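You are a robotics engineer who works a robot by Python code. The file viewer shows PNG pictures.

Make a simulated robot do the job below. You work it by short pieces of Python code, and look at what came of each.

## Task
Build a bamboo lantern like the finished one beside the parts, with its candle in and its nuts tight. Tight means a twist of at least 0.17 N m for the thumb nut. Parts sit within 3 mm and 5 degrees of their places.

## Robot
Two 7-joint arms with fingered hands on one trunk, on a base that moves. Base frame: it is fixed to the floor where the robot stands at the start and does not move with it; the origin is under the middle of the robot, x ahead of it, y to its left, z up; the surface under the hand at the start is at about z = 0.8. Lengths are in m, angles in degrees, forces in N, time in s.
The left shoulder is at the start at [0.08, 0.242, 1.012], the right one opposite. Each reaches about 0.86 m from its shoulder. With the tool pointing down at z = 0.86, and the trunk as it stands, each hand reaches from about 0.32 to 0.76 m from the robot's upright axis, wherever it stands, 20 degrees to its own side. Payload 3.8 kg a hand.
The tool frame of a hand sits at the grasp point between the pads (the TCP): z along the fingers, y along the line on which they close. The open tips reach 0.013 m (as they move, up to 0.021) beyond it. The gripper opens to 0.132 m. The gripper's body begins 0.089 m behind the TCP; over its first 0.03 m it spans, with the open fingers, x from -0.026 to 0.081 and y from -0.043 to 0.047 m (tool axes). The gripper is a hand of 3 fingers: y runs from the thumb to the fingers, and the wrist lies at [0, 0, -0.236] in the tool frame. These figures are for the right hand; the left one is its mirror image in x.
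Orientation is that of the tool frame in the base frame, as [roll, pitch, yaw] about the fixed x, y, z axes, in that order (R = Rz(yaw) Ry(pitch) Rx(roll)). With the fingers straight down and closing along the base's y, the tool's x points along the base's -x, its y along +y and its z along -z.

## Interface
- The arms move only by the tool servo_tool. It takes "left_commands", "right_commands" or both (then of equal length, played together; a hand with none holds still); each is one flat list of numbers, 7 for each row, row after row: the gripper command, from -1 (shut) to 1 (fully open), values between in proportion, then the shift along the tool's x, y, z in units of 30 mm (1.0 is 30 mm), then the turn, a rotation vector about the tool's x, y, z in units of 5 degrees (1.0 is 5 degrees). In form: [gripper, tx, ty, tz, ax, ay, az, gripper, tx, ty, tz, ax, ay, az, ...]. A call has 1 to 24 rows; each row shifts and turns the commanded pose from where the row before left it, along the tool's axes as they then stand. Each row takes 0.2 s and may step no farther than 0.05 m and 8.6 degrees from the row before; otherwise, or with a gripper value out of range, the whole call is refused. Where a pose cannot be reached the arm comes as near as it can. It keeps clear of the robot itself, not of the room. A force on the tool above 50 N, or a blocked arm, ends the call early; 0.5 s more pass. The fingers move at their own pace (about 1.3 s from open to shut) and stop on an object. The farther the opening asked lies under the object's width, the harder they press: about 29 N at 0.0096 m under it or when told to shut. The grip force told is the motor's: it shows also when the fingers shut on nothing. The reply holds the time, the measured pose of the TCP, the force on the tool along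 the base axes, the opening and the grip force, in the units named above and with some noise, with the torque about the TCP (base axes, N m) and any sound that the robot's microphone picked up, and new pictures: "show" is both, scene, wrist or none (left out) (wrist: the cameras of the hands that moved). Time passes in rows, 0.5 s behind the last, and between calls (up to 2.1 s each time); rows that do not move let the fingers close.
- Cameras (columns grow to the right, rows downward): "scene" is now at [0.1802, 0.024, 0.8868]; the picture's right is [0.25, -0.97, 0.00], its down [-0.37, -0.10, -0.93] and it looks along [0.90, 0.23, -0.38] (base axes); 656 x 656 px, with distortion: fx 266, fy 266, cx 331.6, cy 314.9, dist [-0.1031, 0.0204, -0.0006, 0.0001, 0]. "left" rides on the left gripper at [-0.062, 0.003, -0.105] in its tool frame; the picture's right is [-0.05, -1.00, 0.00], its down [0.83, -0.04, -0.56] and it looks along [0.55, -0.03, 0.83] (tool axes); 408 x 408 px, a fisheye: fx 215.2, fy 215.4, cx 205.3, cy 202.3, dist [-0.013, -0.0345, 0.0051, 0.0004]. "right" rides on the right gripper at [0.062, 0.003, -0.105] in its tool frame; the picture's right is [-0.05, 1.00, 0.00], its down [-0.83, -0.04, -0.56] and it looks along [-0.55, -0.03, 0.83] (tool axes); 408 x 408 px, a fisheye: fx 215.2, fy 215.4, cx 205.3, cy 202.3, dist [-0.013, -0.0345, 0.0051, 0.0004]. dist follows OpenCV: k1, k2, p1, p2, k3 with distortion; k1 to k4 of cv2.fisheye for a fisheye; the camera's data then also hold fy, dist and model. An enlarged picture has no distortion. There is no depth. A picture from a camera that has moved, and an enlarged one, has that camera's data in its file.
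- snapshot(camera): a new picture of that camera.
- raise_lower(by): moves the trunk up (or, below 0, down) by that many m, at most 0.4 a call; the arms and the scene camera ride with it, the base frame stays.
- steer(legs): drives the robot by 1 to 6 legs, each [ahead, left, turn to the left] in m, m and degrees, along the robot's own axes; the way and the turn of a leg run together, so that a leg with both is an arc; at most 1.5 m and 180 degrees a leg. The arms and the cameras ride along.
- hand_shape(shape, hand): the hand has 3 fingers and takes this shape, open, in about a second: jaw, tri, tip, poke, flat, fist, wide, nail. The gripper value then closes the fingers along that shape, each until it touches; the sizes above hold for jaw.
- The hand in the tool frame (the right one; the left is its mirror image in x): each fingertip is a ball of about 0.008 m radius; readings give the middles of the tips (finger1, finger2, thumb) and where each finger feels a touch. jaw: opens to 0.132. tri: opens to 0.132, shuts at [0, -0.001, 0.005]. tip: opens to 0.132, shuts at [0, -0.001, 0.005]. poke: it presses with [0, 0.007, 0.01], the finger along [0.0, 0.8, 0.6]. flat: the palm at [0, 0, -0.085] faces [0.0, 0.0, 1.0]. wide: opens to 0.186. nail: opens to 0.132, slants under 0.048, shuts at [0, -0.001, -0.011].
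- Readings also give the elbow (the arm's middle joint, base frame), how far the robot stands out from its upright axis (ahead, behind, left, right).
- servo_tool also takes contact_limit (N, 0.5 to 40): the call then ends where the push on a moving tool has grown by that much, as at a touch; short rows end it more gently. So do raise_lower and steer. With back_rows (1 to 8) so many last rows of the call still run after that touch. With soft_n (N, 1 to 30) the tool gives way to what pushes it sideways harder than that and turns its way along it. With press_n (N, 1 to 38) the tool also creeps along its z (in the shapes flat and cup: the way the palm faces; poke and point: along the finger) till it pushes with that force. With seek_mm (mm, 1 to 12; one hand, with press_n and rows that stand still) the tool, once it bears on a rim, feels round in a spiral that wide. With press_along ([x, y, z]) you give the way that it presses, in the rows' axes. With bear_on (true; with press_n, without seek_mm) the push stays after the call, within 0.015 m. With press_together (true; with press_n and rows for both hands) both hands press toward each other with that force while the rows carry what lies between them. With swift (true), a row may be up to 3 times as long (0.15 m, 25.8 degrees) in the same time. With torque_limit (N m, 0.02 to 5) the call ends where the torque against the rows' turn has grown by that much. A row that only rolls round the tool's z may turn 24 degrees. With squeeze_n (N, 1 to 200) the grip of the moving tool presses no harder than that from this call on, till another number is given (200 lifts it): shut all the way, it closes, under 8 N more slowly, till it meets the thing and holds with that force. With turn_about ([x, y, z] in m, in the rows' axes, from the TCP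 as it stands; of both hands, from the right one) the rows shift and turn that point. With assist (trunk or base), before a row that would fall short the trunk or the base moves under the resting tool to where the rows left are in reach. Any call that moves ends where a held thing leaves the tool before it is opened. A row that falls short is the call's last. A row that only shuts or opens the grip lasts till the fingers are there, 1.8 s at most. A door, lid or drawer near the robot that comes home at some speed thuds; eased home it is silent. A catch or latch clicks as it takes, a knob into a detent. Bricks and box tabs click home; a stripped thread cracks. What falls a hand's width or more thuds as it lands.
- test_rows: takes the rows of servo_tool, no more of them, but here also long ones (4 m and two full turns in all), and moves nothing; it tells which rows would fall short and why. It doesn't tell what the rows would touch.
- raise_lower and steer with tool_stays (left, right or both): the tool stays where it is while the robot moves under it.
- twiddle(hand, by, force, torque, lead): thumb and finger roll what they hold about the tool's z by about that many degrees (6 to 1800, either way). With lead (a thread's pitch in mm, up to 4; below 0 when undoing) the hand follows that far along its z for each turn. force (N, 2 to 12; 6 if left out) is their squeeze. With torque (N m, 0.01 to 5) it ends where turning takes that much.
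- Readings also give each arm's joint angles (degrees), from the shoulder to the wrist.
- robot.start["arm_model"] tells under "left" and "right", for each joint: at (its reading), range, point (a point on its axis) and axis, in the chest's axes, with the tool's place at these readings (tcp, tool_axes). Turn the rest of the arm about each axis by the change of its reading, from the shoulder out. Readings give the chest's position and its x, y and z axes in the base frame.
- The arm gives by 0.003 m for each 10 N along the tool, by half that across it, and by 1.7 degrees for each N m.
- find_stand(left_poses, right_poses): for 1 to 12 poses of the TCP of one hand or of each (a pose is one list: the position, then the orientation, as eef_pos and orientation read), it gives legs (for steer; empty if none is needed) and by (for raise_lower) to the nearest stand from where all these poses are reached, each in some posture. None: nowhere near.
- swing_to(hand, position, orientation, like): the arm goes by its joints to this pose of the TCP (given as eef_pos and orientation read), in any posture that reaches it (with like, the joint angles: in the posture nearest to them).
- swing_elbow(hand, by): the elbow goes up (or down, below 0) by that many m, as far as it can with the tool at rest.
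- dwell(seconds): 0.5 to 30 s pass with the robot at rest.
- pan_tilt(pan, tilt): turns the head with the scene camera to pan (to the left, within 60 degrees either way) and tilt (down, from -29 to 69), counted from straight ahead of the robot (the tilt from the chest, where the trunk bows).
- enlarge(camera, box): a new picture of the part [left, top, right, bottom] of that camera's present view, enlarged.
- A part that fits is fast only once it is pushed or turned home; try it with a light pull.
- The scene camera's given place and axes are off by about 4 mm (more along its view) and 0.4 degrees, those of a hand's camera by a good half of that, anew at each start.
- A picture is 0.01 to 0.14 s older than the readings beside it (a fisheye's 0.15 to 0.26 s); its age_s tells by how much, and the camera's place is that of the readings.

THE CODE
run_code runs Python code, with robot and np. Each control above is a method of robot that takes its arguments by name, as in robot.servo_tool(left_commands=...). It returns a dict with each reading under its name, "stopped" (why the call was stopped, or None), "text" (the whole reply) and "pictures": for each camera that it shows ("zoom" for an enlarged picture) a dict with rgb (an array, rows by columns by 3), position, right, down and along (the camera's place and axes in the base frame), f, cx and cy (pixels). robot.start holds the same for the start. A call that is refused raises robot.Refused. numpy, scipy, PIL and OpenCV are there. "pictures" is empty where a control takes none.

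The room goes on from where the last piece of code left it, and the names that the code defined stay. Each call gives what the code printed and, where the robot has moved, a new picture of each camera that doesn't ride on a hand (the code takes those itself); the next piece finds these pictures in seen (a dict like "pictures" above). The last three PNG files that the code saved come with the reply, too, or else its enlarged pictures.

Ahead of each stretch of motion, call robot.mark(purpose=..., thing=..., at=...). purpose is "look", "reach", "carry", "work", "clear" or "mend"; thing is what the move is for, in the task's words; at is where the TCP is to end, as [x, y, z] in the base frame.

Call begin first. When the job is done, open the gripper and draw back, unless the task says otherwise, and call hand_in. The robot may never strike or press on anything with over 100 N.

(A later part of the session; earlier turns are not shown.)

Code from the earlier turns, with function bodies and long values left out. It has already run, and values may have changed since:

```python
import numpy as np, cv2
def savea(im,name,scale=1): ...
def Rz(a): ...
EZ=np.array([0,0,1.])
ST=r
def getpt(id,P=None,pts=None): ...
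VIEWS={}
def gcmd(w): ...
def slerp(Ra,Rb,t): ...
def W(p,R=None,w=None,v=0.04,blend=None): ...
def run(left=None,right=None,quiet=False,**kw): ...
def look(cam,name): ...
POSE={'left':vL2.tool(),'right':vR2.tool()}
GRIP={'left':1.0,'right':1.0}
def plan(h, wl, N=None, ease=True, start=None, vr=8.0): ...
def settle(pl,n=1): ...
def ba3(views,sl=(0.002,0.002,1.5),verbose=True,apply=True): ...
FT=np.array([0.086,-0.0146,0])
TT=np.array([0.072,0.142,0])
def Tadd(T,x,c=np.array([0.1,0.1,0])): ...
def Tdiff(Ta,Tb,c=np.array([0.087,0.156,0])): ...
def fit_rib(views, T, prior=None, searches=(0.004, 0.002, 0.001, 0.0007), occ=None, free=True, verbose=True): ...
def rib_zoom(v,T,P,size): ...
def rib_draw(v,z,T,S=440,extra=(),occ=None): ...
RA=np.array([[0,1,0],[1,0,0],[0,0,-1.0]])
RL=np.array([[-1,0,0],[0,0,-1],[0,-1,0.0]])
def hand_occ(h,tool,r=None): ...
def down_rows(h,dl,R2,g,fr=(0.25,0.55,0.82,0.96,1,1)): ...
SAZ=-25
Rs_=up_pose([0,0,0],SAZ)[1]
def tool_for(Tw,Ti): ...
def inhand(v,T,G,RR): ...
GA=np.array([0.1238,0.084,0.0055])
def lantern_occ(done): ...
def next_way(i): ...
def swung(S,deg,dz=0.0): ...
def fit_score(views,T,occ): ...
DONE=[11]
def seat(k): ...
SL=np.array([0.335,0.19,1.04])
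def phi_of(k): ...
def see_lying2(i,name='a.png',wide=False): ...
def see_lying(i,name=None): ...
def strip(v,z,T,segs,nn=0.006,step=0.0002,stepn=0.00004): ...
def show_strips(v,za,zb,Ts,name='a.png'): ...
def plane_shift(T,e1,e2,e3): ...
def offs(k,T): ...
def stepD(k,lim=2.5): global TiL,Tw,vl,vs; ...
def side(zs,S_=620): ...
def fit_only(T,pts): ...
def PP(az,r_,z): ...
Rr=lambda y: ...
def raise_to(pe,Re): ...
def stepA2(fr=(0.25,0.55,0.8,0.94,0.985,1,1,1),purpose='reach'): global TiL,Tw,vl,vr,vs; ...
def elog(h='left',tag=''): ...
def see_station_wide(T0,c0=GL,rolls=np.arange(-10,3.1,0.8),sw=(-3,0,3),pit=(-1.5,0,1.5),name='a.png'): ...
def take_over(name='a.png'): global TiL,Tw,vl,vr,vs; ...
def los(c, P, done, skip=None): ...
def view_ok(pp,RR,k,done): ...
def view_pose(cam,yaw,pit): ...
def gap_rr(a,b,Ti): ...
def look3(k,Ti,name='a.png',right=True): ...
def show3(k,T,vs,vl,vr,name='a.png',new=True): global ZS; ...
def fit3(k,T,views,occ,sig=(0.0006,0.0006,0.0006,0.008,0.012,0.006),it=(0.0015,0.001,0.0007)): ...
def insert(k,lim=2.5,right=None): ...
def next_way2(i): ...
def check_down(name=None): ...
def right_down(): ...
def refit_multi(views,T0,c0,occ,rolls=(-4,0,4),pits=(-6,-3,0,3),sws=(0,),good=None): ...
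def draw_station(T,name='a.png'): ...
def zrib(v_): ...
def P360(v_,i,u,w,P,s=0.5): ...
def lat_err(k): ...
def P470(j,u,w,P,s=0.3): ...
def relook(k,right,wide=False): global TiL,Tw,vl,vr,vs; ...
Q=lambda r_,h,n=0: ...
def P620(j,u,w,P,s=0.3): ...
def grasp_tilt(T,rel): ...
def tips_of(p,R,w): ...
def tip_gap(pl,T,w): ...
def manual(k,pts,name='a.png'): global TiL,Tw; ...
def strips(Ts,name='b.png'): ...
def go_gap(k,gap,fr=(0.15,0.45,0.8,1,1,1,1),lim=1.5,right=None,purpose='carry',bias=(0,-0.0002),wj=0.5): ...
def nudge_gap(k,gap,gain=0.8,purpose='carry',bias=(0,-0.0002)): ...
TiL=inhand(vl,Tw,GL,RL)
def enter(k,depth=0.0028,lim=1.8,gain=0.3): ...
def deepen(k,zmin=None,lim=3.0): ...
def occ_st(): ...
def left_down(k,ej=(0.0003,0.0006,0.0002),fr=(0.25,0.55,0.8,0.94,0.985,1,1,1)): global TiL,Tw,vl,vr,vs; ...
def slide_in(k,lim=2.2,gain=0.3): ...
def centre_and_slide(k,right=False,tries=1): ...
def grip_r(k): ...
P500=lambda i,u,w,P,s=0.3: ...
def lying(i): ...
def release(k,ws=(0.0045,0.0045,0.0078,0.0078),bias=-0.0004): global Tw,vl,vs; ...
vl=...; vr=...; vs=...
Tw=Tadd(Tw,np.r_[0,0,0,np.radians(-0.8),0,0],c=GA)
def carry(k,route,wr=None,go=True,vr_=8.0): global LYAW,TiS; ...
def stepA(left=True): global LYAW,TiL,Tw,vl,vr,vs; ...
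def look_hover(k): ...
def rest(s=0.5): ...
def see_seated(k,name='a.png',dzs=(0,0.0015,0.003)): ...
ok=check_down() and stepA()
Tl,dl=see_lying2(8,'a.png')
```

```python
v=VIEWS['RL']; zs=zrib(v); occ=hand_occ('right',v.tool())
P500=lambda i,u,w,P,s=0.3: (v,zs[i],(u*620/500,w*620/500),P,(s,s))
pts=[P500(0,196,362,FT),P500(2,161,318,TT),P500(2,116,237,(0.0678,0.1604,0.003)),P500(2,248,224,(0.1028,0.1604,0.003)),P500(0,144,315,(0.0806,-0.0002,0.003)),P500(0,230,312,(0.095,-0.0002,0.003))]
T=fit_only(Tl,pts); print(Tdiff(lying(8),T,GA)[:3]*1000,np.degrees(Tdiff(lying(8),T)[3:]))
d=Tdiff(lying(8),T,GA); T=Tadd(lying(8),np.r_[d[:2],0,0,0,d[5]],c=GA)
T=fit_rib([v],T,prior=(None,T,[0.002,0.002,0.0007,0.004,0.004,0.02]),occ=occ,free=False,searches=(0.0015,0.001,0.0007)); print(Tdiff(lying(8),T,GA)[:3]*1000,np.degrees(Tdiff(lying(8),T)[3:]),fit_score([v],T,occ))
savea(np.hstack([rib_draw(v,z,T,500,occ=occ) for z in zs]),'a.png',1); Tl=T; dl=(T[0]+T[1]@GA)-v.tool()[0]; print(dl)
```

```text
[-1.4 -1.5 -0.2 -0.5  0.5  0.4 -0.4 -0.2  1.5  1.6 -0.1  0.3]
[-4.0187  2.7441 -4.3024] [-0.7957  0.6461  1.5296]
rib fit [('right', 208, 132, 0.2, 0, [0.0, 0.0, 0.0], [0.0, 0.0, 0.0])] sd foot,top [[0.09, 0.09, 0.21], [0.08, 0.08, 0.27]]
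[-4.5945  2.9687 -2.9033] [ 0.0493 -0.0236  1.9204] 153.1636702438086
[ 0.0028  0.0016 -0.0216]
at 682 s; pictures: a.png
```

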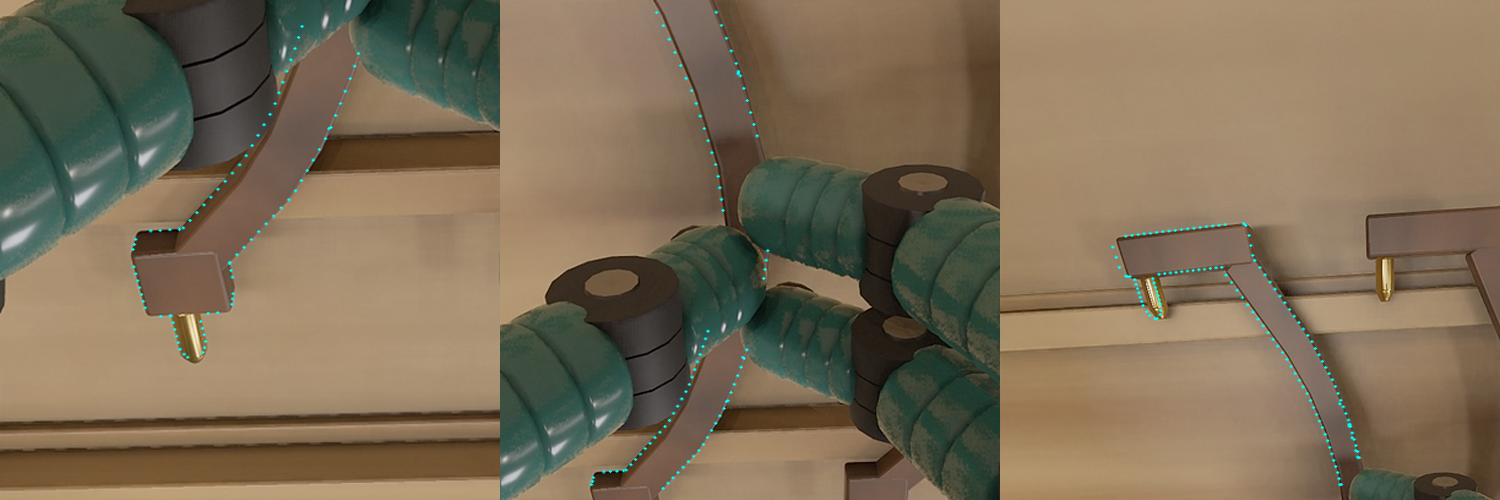

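```python
p,R=POSE['left']; y0=149.4; Rt=Rz(-y0)@R; Re=Rs_@RL; pe=SL+0.03*EZ
wl_=[W(p+(pe-p)*f,Rz(y0+(SAZ-y0)*f)@slerp(Rt,Rz(-SAZ)@Re,f),w=0.028,blend=0.05 if f<1 else None) for f in (0.25,0.5,0.75,1)]
a=settle(plan('left',wl_,vr=8.4),1); print(len(a)); kw={}
if len(a)>24: a=settle(plan('left',wl_,vr=9.5),1); kw={'swift':True}; print(len(a))
pr,Rr_=POSE['right']; ph=Tl[0]+Tl[1]@GA; ph[2]=pr[2]+0.002
b=[(pr+(ph-pr)*f,slerp(Rr_,Tl[1]@RA,f),gcmd(0.030)) for f in (0.2,0.5,0.8,1)]; b=settle(b,len(a)-len(b))
robot.mark(purpose='mend',thing='rib',at=list(ph))
r=run(left=a,right=b,quiet=True,**kw); LYAW=SAZ; print(r['stopped'],r['left_joint angles'])
d=Tdiff(lying(8),Tl,GA); T0=Tadd(lying(8),np.r_[d[:2],0,0,0,d[5]],c=GA)
v=look('right','RL'); zs=[rib_zoom(v,T0,P,s) for P,s in (((0.10,0.02,0),90),((0.12,0.075,0),130),((0.105,0.135,0),150))]; occ=hand_occ('right',v.tool())
c=[(fit_score([v],Tadd(T0,np.r_[dr,dh,0,0,0,0],c=GA),occ),dr,dh) for dr in (-0.001,0,0.001) for dh in (-0.003,-0.0015,0,0.0015)]; T0=Tadd(T0,np.r_[max(c)[1:],0,0,0,0],c=GA)
Tl=fit_rib([v],T0,prior=(None,T0,[0.003,0.003,0.0007,0.003,0.003,0.02]),occ=occ,free=False,searches=(0.002,0.0015,0.001,0.0007)); print(Tdiff(lying(8),Tl,GA)[:3]*1000,np.degrees(Tdiff(lying(8),Tl)[3:]),fit_score([v],Tl,occ))
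savea(np.hstack([rib_draw(v,z,Tl,500,occ=occ) for z in zs]),'a.png',1); dl=(Tl[0]+Tl[1]@GA)-v.tool()[0]; print(dl); elog('right','hover')
```

```text
24
None [111.8, 18.7, -70.0, 69.9, -79.7, 96.7, -63.5]
rib fit [('right', 292, 161, 0.21, 0, [0.0, 0.0, 0.0], [0.0, 0.0, 0.0])] sd foot,top [[0.09, 0.06, 0.21], [0.08, 0.06, 0.22]]
[-2.7975  1.3174 -0.6646] [0.3239 0.0191 1.7217] 219.40886387543804
[-0.0006 -0.0009 -0.0206]
right hover reading - command [-0.4 -0.7 -0.4]
at 687 s; pictures: scene, a.png
```

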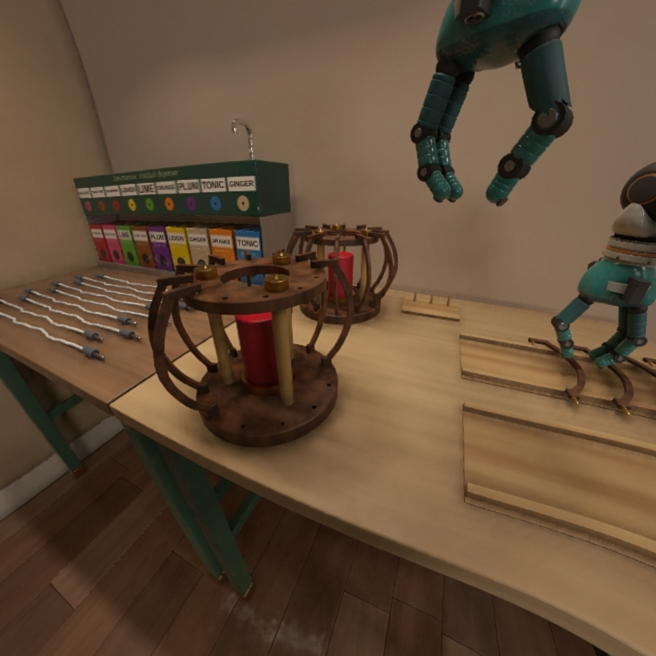

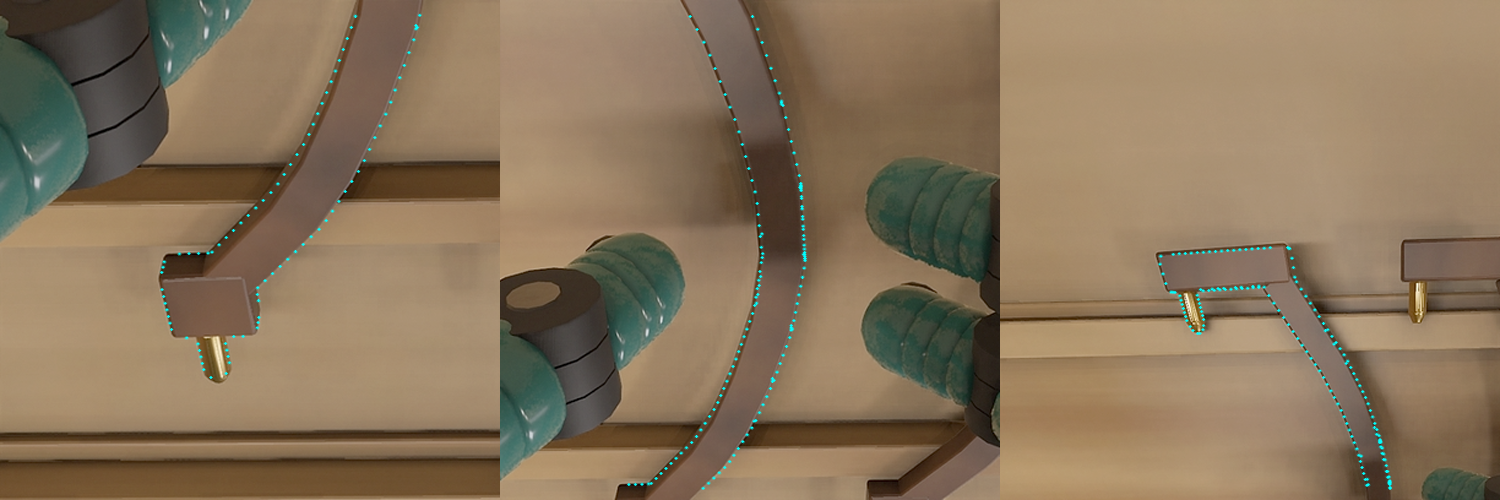

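```python
def check_down(fix=True):
    for it in range(2):
        v=look('right','RL'); zs=[rib_zoom(v,Tl,P,s) for P,s in (((0.10,0.02,0),100),((0.12,0.075,0),140),((0.105,0.135,0),160))]
        occ=hand_occ('right',v.tool()); T=fit_rib([v],Tl,prior=(None,Tl,[0.002,0.002,0.0007,0.003,0.003,0.01]),occ=occ,free=False,searches=(0.002,0.001,0.0007),verbose=False)
        Ti=inhand(v,T,GA,RA); e=Ti[1].T@(-Ti[0])-GA
        if abs(e[0])<0.003 and abs(e[1])<0.003 and -0.0019<e[2]<0.0003: return True
        if it or not fix: return False
        p,R=POSE['right']; d=-(T[1]@(e*[0.7,0.7,1]+[0,0,0.0006]))*0.85; robot.mark(purpose='reach',thing='rib',at=list(p+d))
        run(right=[(p+d*f,R,GRIP['right']) for f in (0.7,1,1)],contact_limit=3,quiet=True); print('depth corrected',(d*1000).round(1))
dl=dl-0.0007*EZ
ok=right_down() and stepA(left=False); print(ok)
```

```text
right TCP in rib (r,h,n) - nominal [ 0.2 -0.9 -0.9] rib rot [ 0.3  -0.03  0.44]
rows 20 | every row is in reach
right 0.0065 8.5 [[0.0104, 0.0026, 0.0049], [-0.0099, 0.003, 0.0046], [0.0011, -0.005, 0.004]]
q [6.1, 42.6, -19.9, 124.7, -142.9, 10.3, -87.8] [111.8, 18.7, -70.0, 69.9, -79.7, 96.7, -63.4] 0.0063 8.3 [[0.0114, 0.0026, 0.0053], [-0.0104, 0.0031, 0.0049], [0.0016, -0.0056, 0.004]]
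left station hover reading - command [ 1.4 -0.8  0.4]
[[187.3, 3.0, 0.0, -2.0], [188.0, 3.0, 0.0, -1.0], [201.4, -2.0, 0.0, 0.0]]
rib fit [('scene', 124, 65, 0.26, 6, [0.1, 0.1, 0.0], [-0.03, 0.0, 0.0]), ('left', 80, 75, 0.06, 1, [-0.3, -1.8, 0.3], [0.02, -0.03, -0.01]), ('right', 276, 130, 0.33, 0, [0.8, 1.7, -0.2], [-0.01, 0.02, -0.01])] sd foot,top [[0.29, 0.17, 0.22], [0.32, 0.17, 0.27]]
right TCP in rib (r,h,n) - nominal [ 0.5 -2.8  1.1] rib rot [-1.61  1.87  0.66]
score 316
True
at 695 s; pictures: scene, a.png
```

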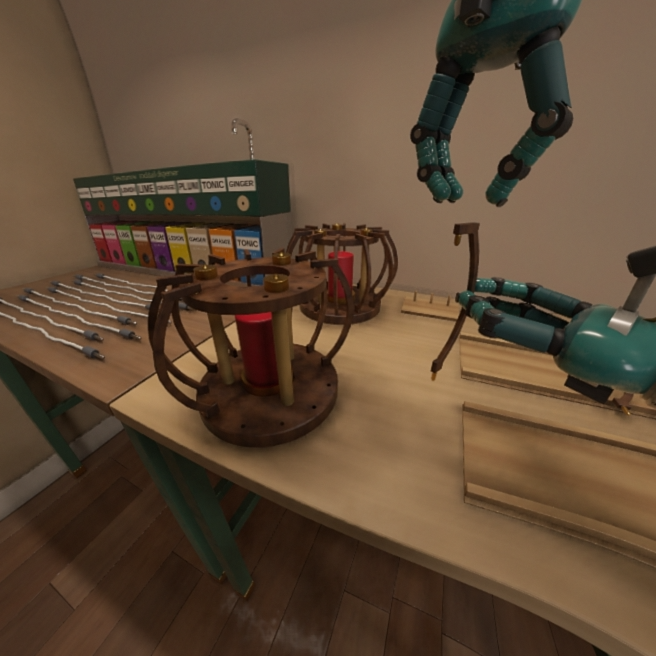

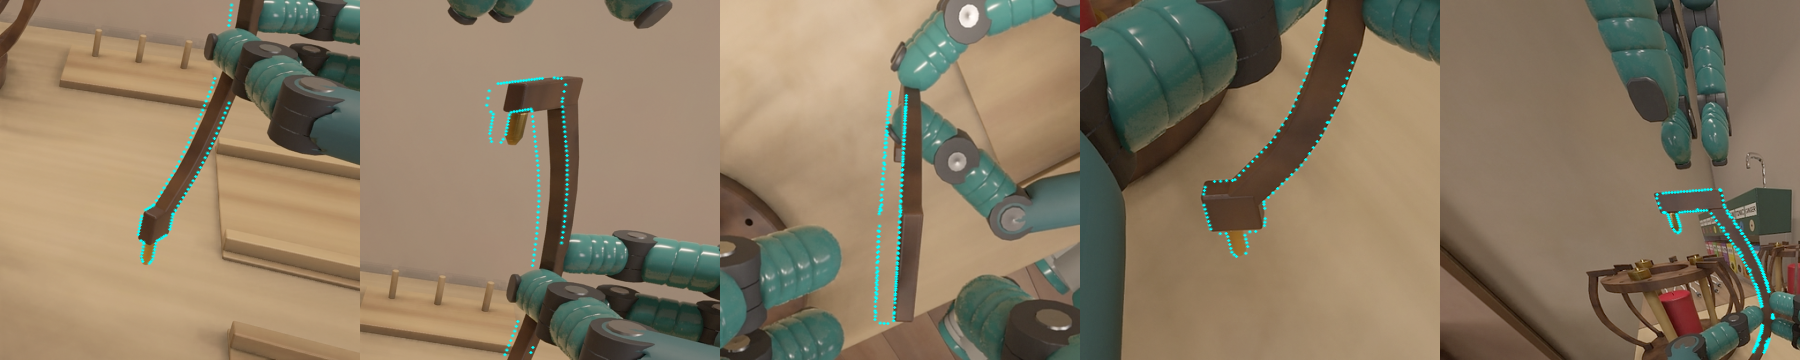

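```python
def refit_station(pts):
    global Tw
    for v_ in (vs,vl,vr):
        v_.d=np.zeros(6)
        try: ba3([v_],sl=(1e-6,1e-6,1e-4),apply=False,verbose=False)
        except Exception: pass
    T=fit_only(Tw,pts); Tw=fit_rib([vs,vl,vr],T,occ=occ_st(),searches=(0.002,0.001,0.0007)); inhand(vr,Tw,GA,RA); draw_station(Tw); print('score',round(fit_score([vs,vl,vr],Tw,occ_st())))
refit_station([P360(vs,0,147,263,FT),P360(vs,1,151,144,TT),P360(vr,0,160,256,FT),P360(vr,1,238,232,TT),P360(vl,0,184,320,(0.0678,0.1604,0)),P360(vl,0,193,214,(0.1028,0.1604,0))])
```

```text
[ 0.6  1.2 -1.   0.1  0.1 -1.2  0.2 -0.4  0.9  0.5  0.1 -0.7]
rib fit [('scene', 203, 149, 0.17, 6, [0.2, 0.3, -0.0], [-0.03, 0.01, -0.02]), ('left', 122, 84, 0.18, 1, [0.2, -0.7, 0.5], [0.0, -0.04, 0.01]), ('right', 272, 174, 0.19, 0, [0.2, 0.1, 0.9], [0.04, 0.03, 0.0])] sd foot,top [[0.21, 0.16, 0.19], [0.23, 0.16, 0.22]]
right TCP in rib (r,h,n) - nominal [ 0.3 -1.7  0.3] rib rot [-0.02  2.24  0.04]
score 429
at 695 s; pictures: a.png
```

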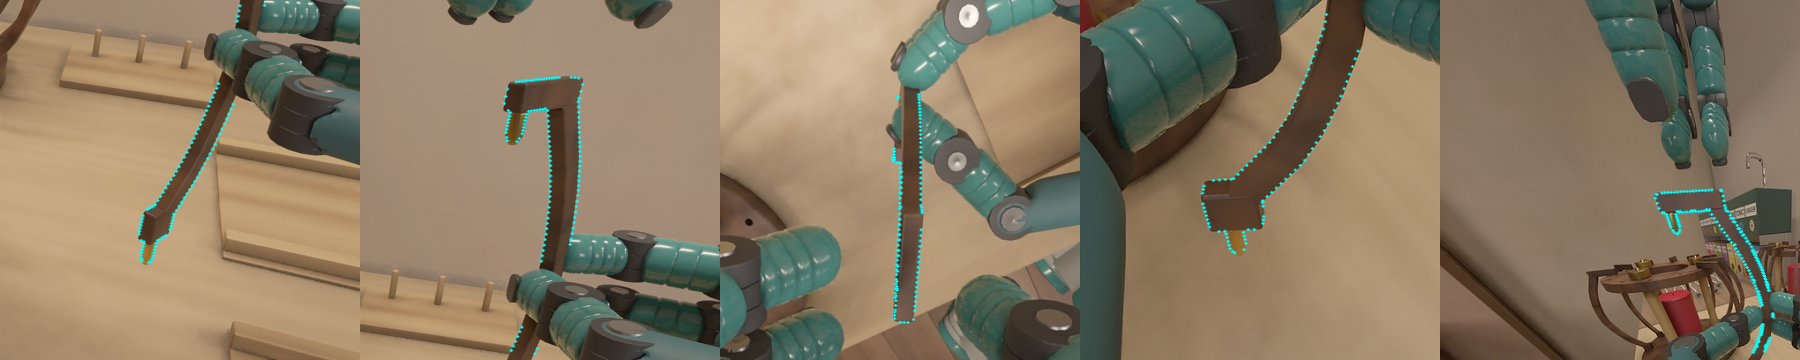

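```python
ok=left_down(7); print(ok)
if ok: ok=take_over(); print(ok)
R7=[(-95,0.172,0.022),(-120,0.152,0.015),(-140,0.136,0.010),(-152,0.116,0.006),(-158,0.104,0.003)]
if ok: carry(7,R7,next_way(9),go=False)
```

```text
rows 8 | every row is in reach
left grasp reading - command [ 0.7 -1.   0.8]
rib fit [('scene', 203, 159, 0.14, 6, [0.1, 0.2, -0.0], [-0.02, 0.01, -0.01]), ('left', 149, 138, 0.13, 1, [0.2, 0.1, 0.3], [0.05, -0.01, 0.01]), ('right', 231, 153, 0.16, 0, [0.2, 0.4, 1.1], [0.0, 0.0, -0.0])] sd foot,top [[0.24, 0.15, 0.19], [0.24, 0.15, 0.22]]
left TCP in rib (r,h,n) - nominal [-1.5  1.  -0.6] rib rot [-0.06  0.86 -0.28]
off target [-0.3  0.4 -0.9] score 414
True
left 0.0037 12.2 [[-0.0128, 0.0023, 0.005], [0.0114, 0.0016, 0.0047], [0.0001, -0.0057, 0.0045]] [-0.1, 0.1, -0.9] [0.0, -0.4, 0.1]
[[249.5, -2.6, 0.0, -1.0], [250.7, -1.8, -2.0, 0.0], [261.9, -3.4, 0.0, -1.0]]
rib fit [('scene', 173, 166, 0.15, 6, [-0.1, 0.0, 0.1], [-0.01, -0.01, -0.01]), ('left', 132, 125, 0.13, 1, [0.2, 0.5, -0.3], [0.06, 0.01, -0.0]), ('right', 289, 181, 0.21, 0, [0.7, 0.9, 0.6], [0.01, -0.02, -0.0])] sd foot,top [[0.22, 0.16, 0.18], [0.23, 0.16, 0.2]]
left TCP in rib (r,h,n) - nominal [-1.5  0.4 -1.3] rib rot [-2.38  1.04 -0.61]
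[[-0.0127, 0.009, 0.0055], [0.0118, 0.0075, 0.005], [-0.0005, -0.0113, 0.0041]] [[-0.0116, 0.0023, 0.0052], [0.0115, 0.0019, 0.0046], [-0.0006, -0.0048, 0.0038]] 0.0037 12.2
True
bow 0.0
35 [65, 65, 63, 61, 60, 58, 56, 54, 53, 51, 50, 49, 48, 43, 40, 40, 41, 43, 42, 41, 40, 39, 39, 38, 35, 31, 26, 21, 16, 9, 6, 5, 5, 5, 5] [9, 18, 30, 41, 53, 68] 9
rows 35 | every row is in reach
swift 13.5 24 [65, 65, 62, 59, 56, 54, 51, 49, 45, 40, 40, 43, 41, 40, 38, 35, 27, 19, 9, 6, 5, 5, 5, 5]
at 700 s; pictures: scene, a.png
```

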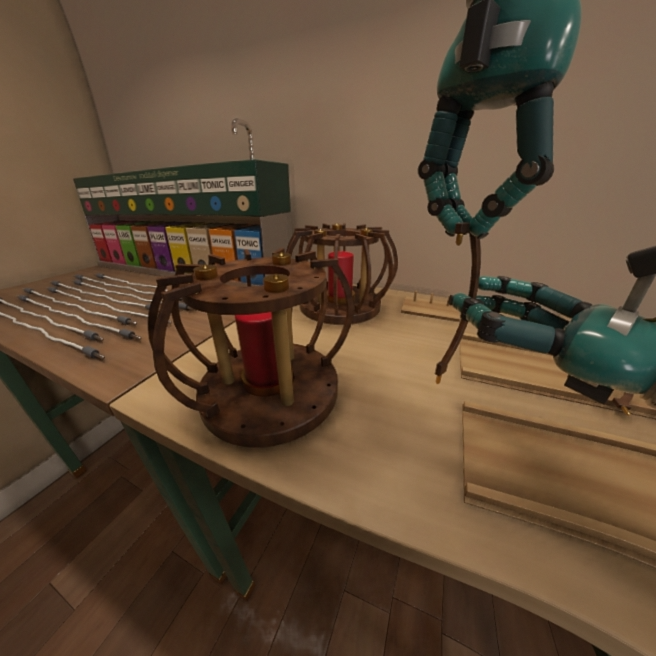

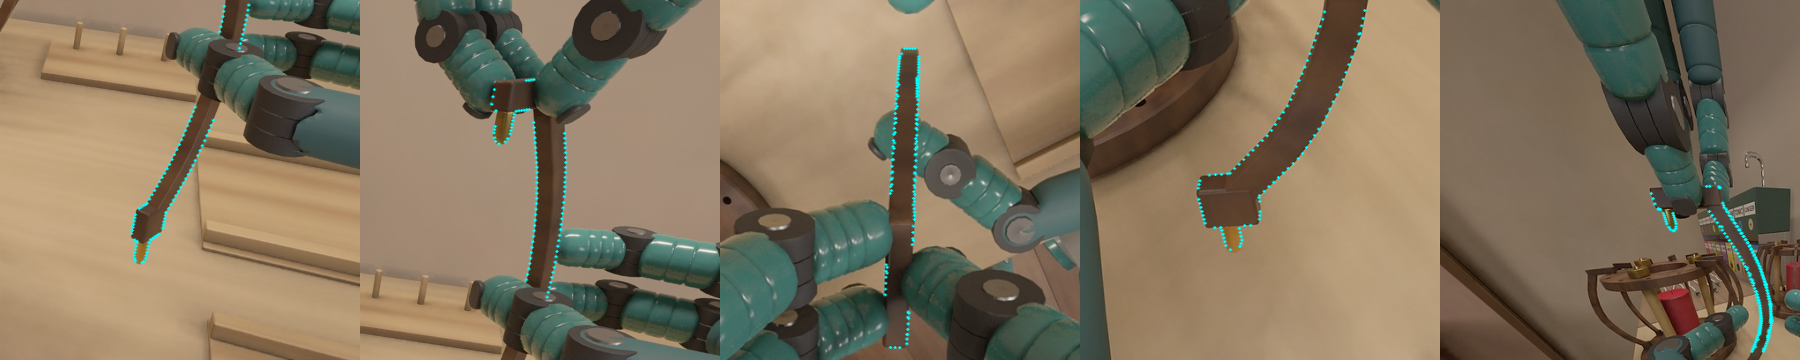

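```python
ok=carry(7,R7,next_way(9)); print(ok)
if ok: rest(); Tl,dl=see_lying2(9,'b.png'); print(dl,ST['right_joint angles']); relook(7,False,wide=True); print(np.round(lat_err(7),4))
```

```text
bow 0.0
35 [65, 65, 63, 61, 60, 58, 56, 54, 53, 51, 50, 49, 48, 43, 40, 40, 41, 43, 42, 41, 40, 39, 39, 38, 35, 31, 26, 21, 16, 9, 6, 5, 5, 5, 5] [9, 18, 30, 41, 53, 68] 9
rows 35 | every row is in reach
swift 13.5 24 [65, 65, 62, 59, 56, 54, 51, 49, 45, 40, 40, 43, 41, 40, 38, 35, 27, 19, 9, 6, 5, 5, 5, 5]
None q [109.2, 60.2, -88.8, 114.9, -73.3, 75.8, 159.3] [[-0.0119, 0.0064, 0.0053], [0.0118, 0.0075, 0.005], [-0.0005, -0.0113, 0.0041]] 0.0035 12.3
left hover reading - command [-1.1 -0.5 -0.5]
True
[(198, 0, 0, 0.0), (156, -1.5, 0, 0.0), (109, 1.5, 0, 0.0), (108, 0, 0, 1.5), (105, -1.5, 0, -1.5)]
rib fit [('right', 293, 166, 0.22, 0, [0.0, 0.0, 0.0], [0.0, 0.0, 0.0])] sd foot,top [[0.08, 0.07, 0.2], [0.07, 0.06, 0.21]]
vs nominal [ 0.2 -0.1 -0.7] [ 0.27 -0.   -0.18] score 215.4295690624876
[ 0.0005  0.0018 -0.0241] [47.7, 54.5, -20.5, 71.4, -120.6, 99.1, -62.0]
lantern moved [-0. -0.] mm -0.0 deg; rms 0.60 [('Lh', 1, [1.2, 0.4, 0.5], [0.01, -0.03, 0.01])]
foot [ 1.1  5.5 -1.1] top [ 0.4 10.1 -0.3] deg [0.26 0.11 0.28]
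[[139.5, -1.0, 0.0, 0.5], [143.5, 0.0, 0.0, 1.0], [150.6, -0.5, 0.0, 0.5]]
cost 17.8 pts [-0.  -0.2 -0.   0.5 -0.4  0.3]
foot [ 3.3  5.3 -1. ] top [ 0.7  9.7 -0.5] deg [ 0.22 -0.61  1.  ]
left TCP in rib (r,h,n) - nominal [-1.5  0.6 -1.3] rib rot [-2.42  0.34  0.12]
score 165
[0.0034 0.0008 0.0027 0.0053]
at 705 s; pictures: scene, b.png, a.png
```

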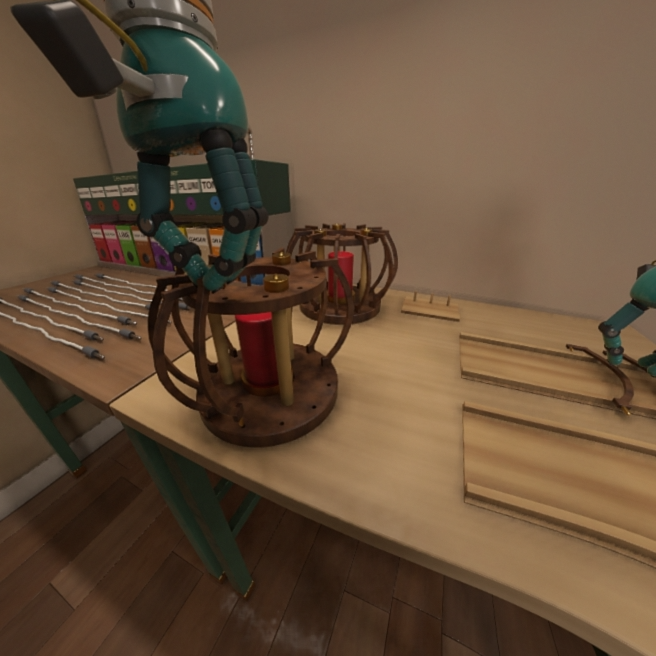

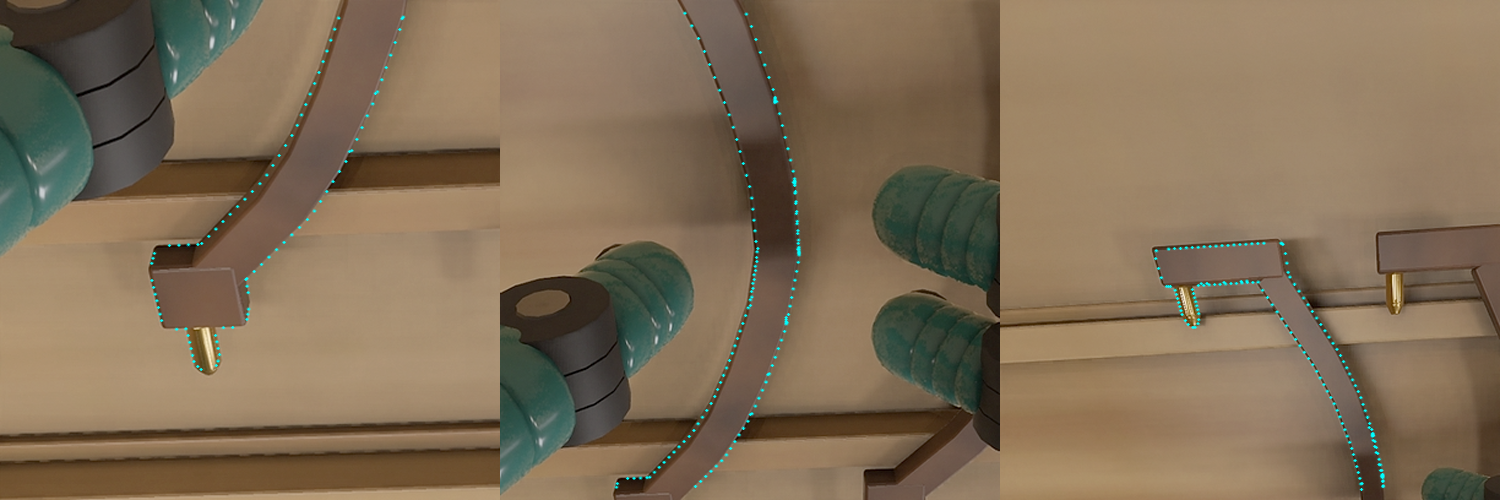

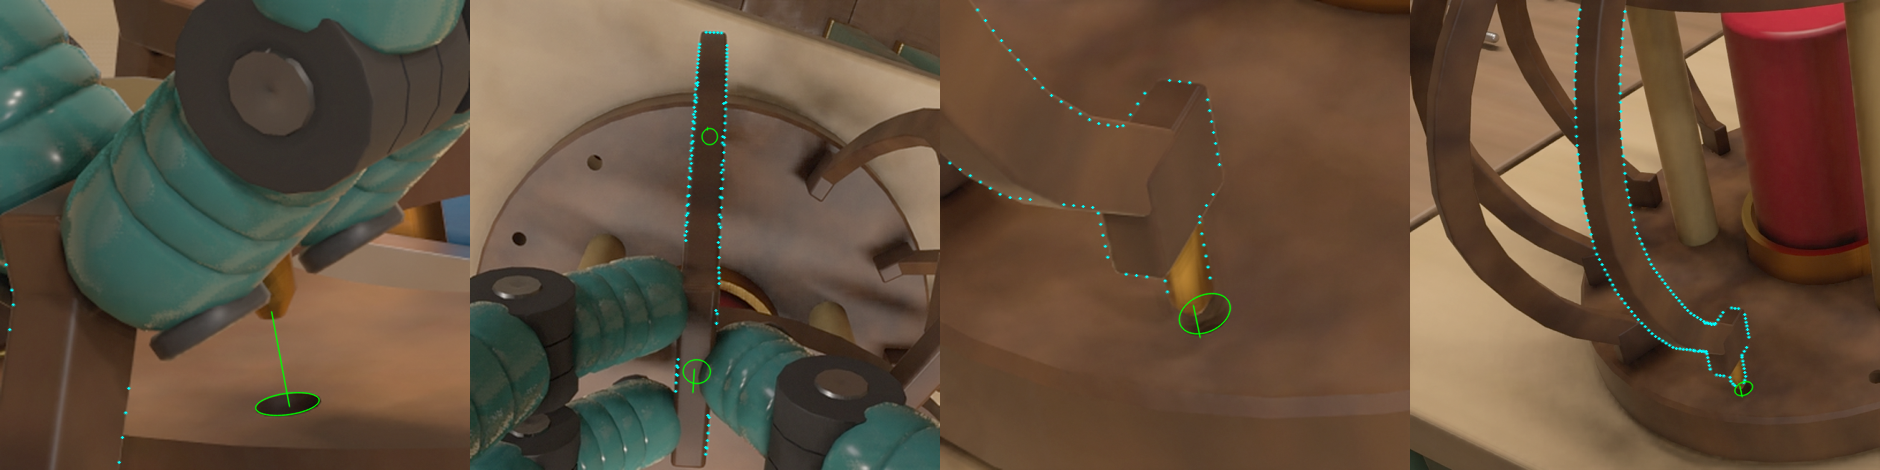

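```python
go_gap(7,0.002,fr=(0.2,0.55,0.85,1,1,1),right=down_rows('right',dl-0.0005*EZ,Tl[1]@RA,GRIP['right']),bias=(0,0),wj=0.4,lim=2.0); relook(7,False); e=lat_err(7); print(np.round(e,4))
```

```text
None [-0.3, 0.2, 0.0] [[-0.0119, 0.0064, 0.0053], [0.0118, 0.0075, 0.005], [-0.0005, -0.0113, 0.0041]] 0.0035 11.8
left gap reading - command [ 0.2 -1.9 -0.6]
lantern moved [-0. -0.] mm -0.0 deg; rms 0.56 [('Lh', 1, [1.0, 0.8, 0.3], [0.02, -0.02, 0.01])]
foot [ 0.1  1.1 -1.2] top [ 0.4  5.7 -0.9] deg [ 0.1  -0.14 -0.07]
cost 14.6 pts [ 0.3  0.5  0.1  0.1 -0.  -0.2]
foot [ 0.1  1.4 -1.2] top [ 0.6  6.1 -0.9] deg [ 0.14 -0.15 -0.14]
left TCP in rib (r,h,n) - nominal [-1.7  0.3 -1.4] rib rot [-2.37  0.33  0.05]
score 161
[0.0013 0.0011 0.0006 0.0014]
at 707 s; pictures: scene, a.png
```

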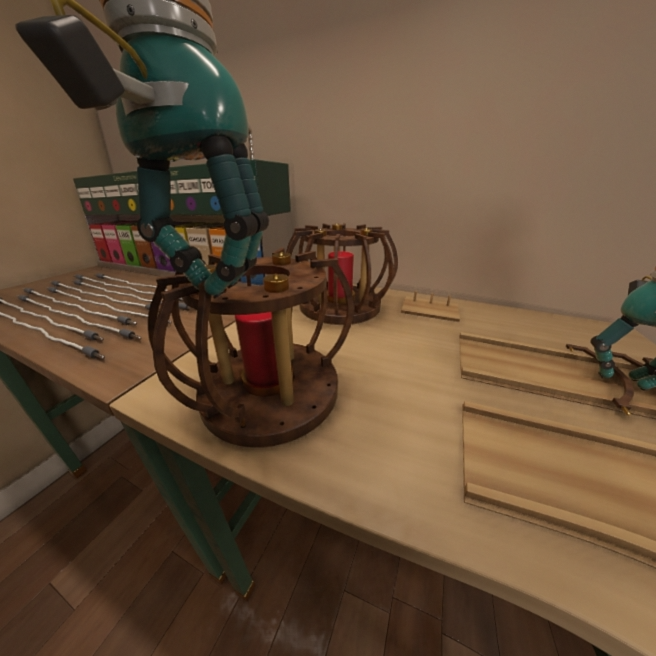

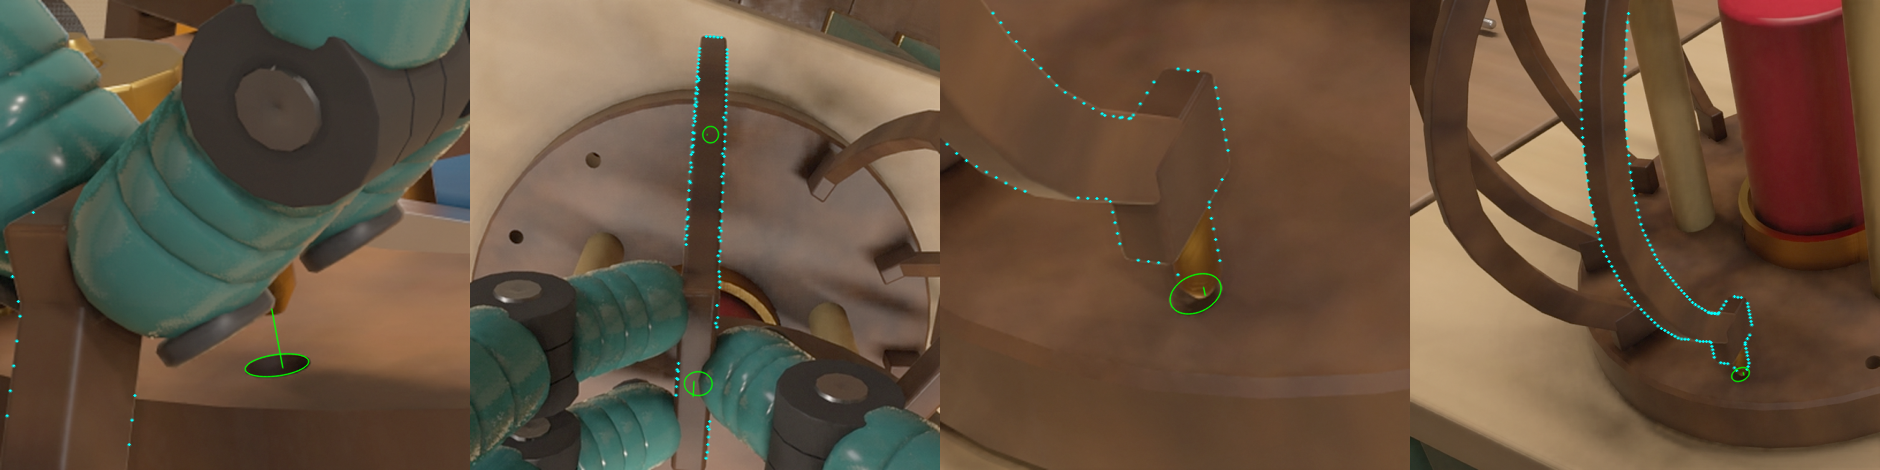

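```python
EJ=np.array([-0.0003,0.0,-0.0003])
def nudge_gap(k,gap,gain=1.0,purpose='carry',bias=(0,0),wj=0.4):
    S=seat(k); f=Tw[0]+Tw[1]@FT-getpt(('B',k)); t=Tw[0]+Tw[1]@TT-getpt(('G',k,'1')); p,R=POSE['left']; g=GRIP['left']
    ej=np.array(ST['left_eef_pos'])-p-EJ; lat=(-(0.8*f+0.2*t)*0.95+wj*ej)*[1,1,0]; D=max(0,f[2]-gap)
    a=[(p+l*lat-d*D*EZ,R,g) for l,d in ((0.4,0.15),(0.85,0.45),(1,0.8),(1,1),(1,1))]
    robot.mark(purpose=purpose,thing='rib',at=list(tool_for(seat(k),TiL)[0]))
    r=run(left=a,contact_limit=1.5,quiet=True); print((S[1].T@lat*1000).round(1),r['stopped'],r['left_ft_force'],r['left_fingertips'],r['left_gripper_width']); elog('left','gap2')
print(centre_and_slide(7))
```

```text
[-0.1 -0.   0.3] None [0.8, 0.2, 0.6] [[-0.0119, 0.0064, 0.0053], [0.0118, 0.0075, 0.005], [-0.0005, -0.0113, 0.0041]] 0.0035
left gap2 reading - command [ 0.6  0.4 -0.1]
lantern moved [-0. -0.] mm -0.0 deg; rms 0.54 [('Lh', 1, [1.1, 0.4, 0.4], [0.01, -0.03, 0.01])]
foot [ 0.4  1.4 -0.3] top [0.7 6.  0.1] deg [ 0.15 -0.21 -0.07]
cost 15.5 pts [ 0.1  0.   0.  -0.2  0.1 -0.1]
foot [ 0.3  1.4 -0.1] top [0.7 6.1 0.1] deg [ 0.08 -0.11 -0.12]
left TCP in rib (r,h,n) - nominal [-1.7  0.3 -1.4] rib rot [-2.45  0.42  0.  ]
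score 162
[0.0003 0.0007 0.0005 0.0014]
slide 0.0108 None [0.3, -0.2, 0.5] [[-0.0118, 0.0064, 0.0046], [0.0124, 0.0054, 0.0046], [-0.0005, -0.0084, 0.0023]] 0.0034
left in reading - command [0.2 0.7 0.3]
lantern moved [-0. -0.] mm -0.0 deg; rms 0.47 [('Lh', 1, [1.0, 0.1, 0.4], [-0.0, -0.02, 0.01])]
foot [-0.1 -8.7 -0.1] top [ 0.3 -4.1  0.2] deg [ 0.11 -0.14 -0.14]
cost 10.9 pts [-0.3  0.2  0.1 -0.3 -0.8 -0.1]
foot [-0.5 -8.6  0.4] top [ 0.1 -3.9  0.2] deg [-0.03 -0.67 -0.18]
left TCP in rib (r,h,n) - nominal [-1.6  0.2 -1.4] rib rot [-2.59 -0.11 -0.03]
score 143
True
at 710 s; pictures: scene, a.png
```

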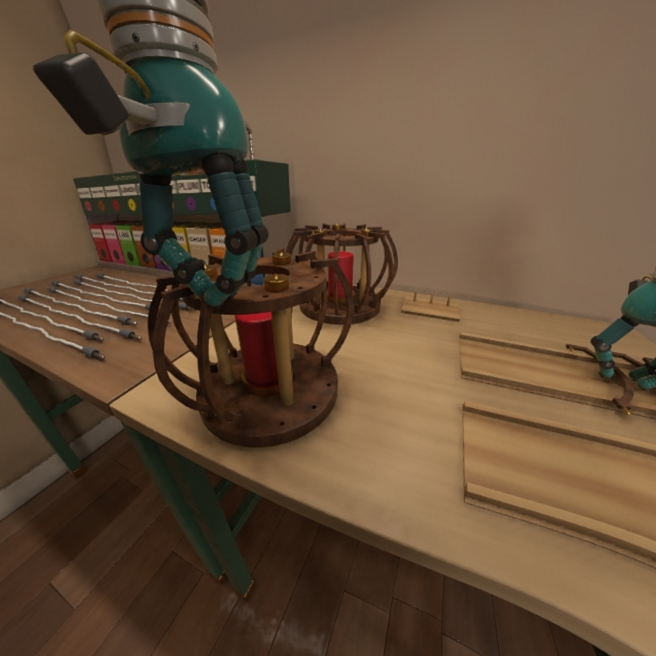

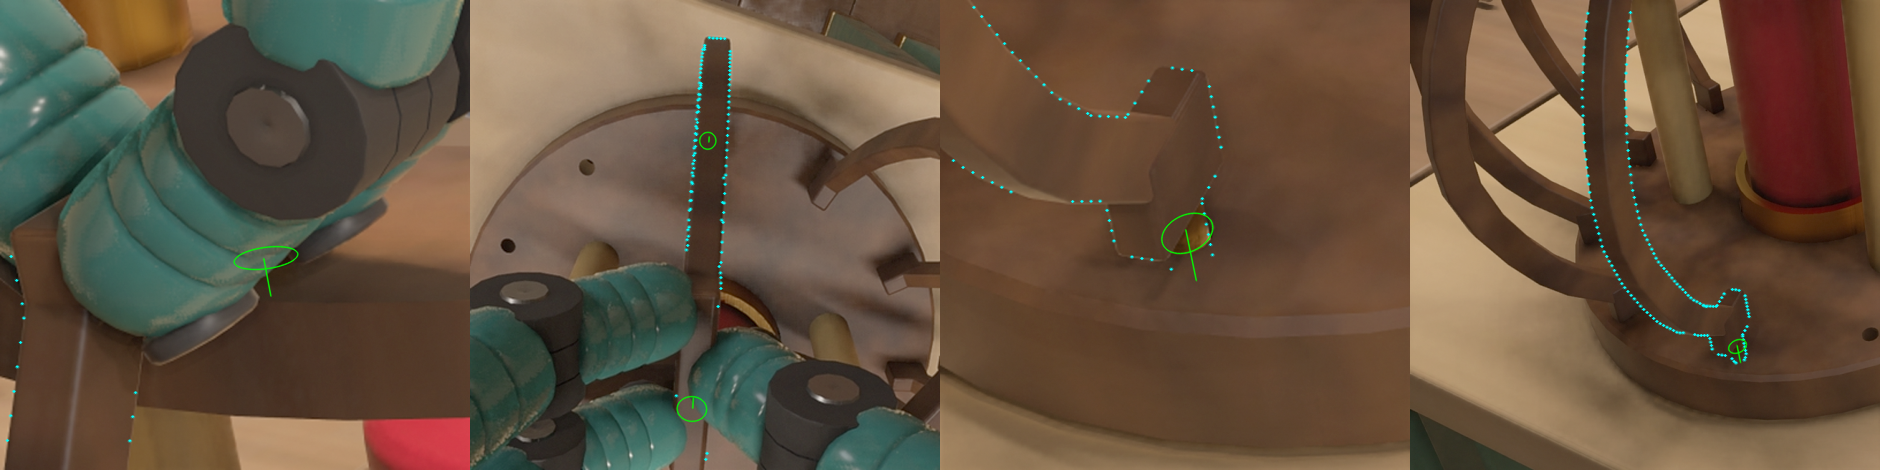

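```python
d=release(7)
```

```text
lat [ 0.8 -0.4 -0.2] None [-0.2, -0.1, 0.1] None
lantern moved [-0.  0.] mm -0.0 deg; rms 0.42 [('Lh', 1, [0.8, -0.2, 0.4], [-0.01, -0.02, 0.0])]
rib fit [('scene', 187, 159, 0.09, 6, [-0.0, -0.1, 0.1], [-0.01, 0.0, 0.01]), ('left', 199, 180, 0.15, 1, [1.3, -0.3, -0.5], [0.01, -0.03, -0.01])] sd foot,top [[0.23, 0.19, 0.19], [0.23, 0.19, 0.18]]
off seat: top pin (r,h,n) [ 0.  -0.2  0.1] foot [-0.3 -0.2  0.1] deg [ 0.  -0.4 -0.1]
7 scene swing [-0.  -0.9 -0.1] [-0.1 -0.1  0. ] [30, 26, 27, 30, 36, 72, 87, 47, 39, 38, 44, 38, 32]
at 712 s; pictures: scene, a.png
```

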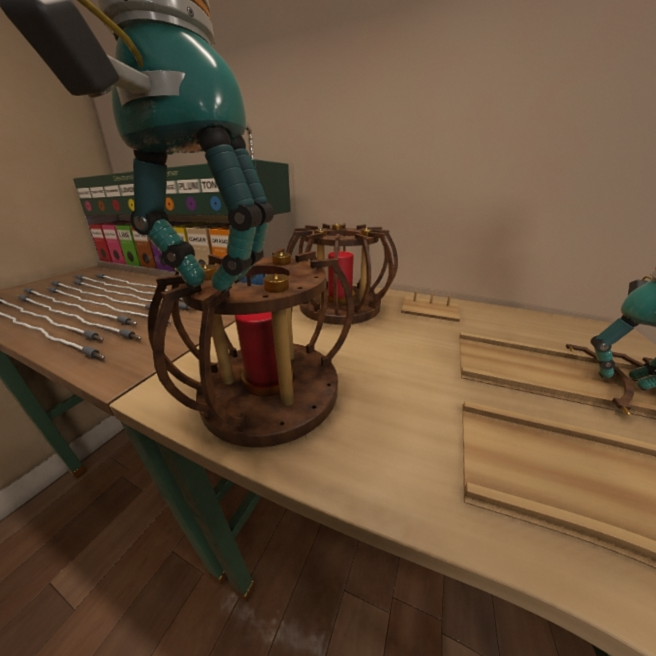

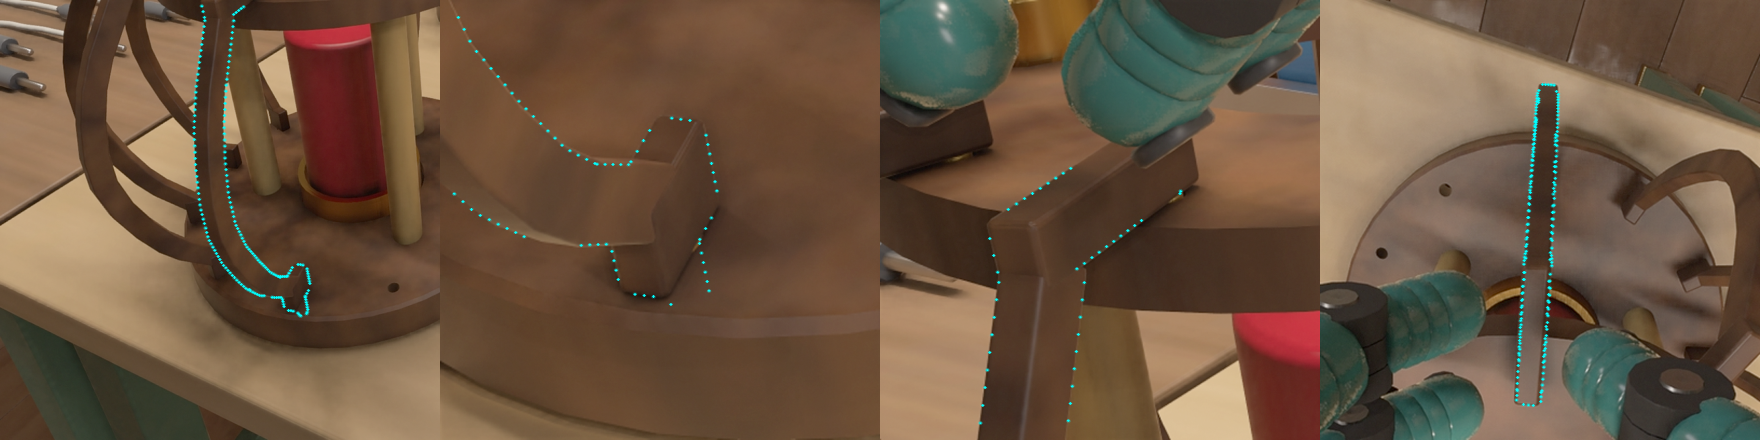

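```python
ok=check_down() and stepA(); print(ok)
```

```text
right TCP in rib (r,h,n) - nominal [ 0.6  0.2 -1.8] rib rot [ 0.32  0.15 -0.5 ]
rows 34 | every row is in reach
swift 12.5 24
right 0.0049 4.1 [[0.0106, 0.0026, 0.0055], [-0.0103, 0.0025, 0.0053], [0.0, -0.0064, 0.0036]]
q [6.3, 41.5, -19.1, 124.9, -141.8, 11.9, -89.6] [111.5, 18.7, -69.2, 70.7, -80.6, 97.6, -62.5] 0.0042 2.2 [[0.0113, 0.0021, 0.0047], [-0.0091, 0.0027, 0.0061], [0.0001, -0.0065, 0.0052]]
left station hover reading - command [-0.2 -0.8  0.1]
[[192.6, -2.0, 0.0, -4.0], [204.6, 2.0, 0.0, -3.0], [231.7, 2.0, 0.0, -4.0]]
rib fit [('scene', 136, 90, 0.21, 5, [0.3, 0.2, 0.0], [-0.03, 0.02, -0.01]), ('left', 83, 61, 0.18, 1, [-0.3, -0.2, 0.6], [0.05, 0.0, -0.0]), ('right', 211, 83, 0.37, 0, [-0.0, 0.4, 0.4], [0.02, 0.0, 0.0])] sd foot,top [[0.44, 0.16, 0.27], [0.31, 0.17, 0.23]]
right TCP in rib (r,h,n) - nominal [ 0.5 -1.2  2.1] rib rot [ 2.58  1.   -1.76]
score 273
True
at 719 s; pictures: scene, a.png
```

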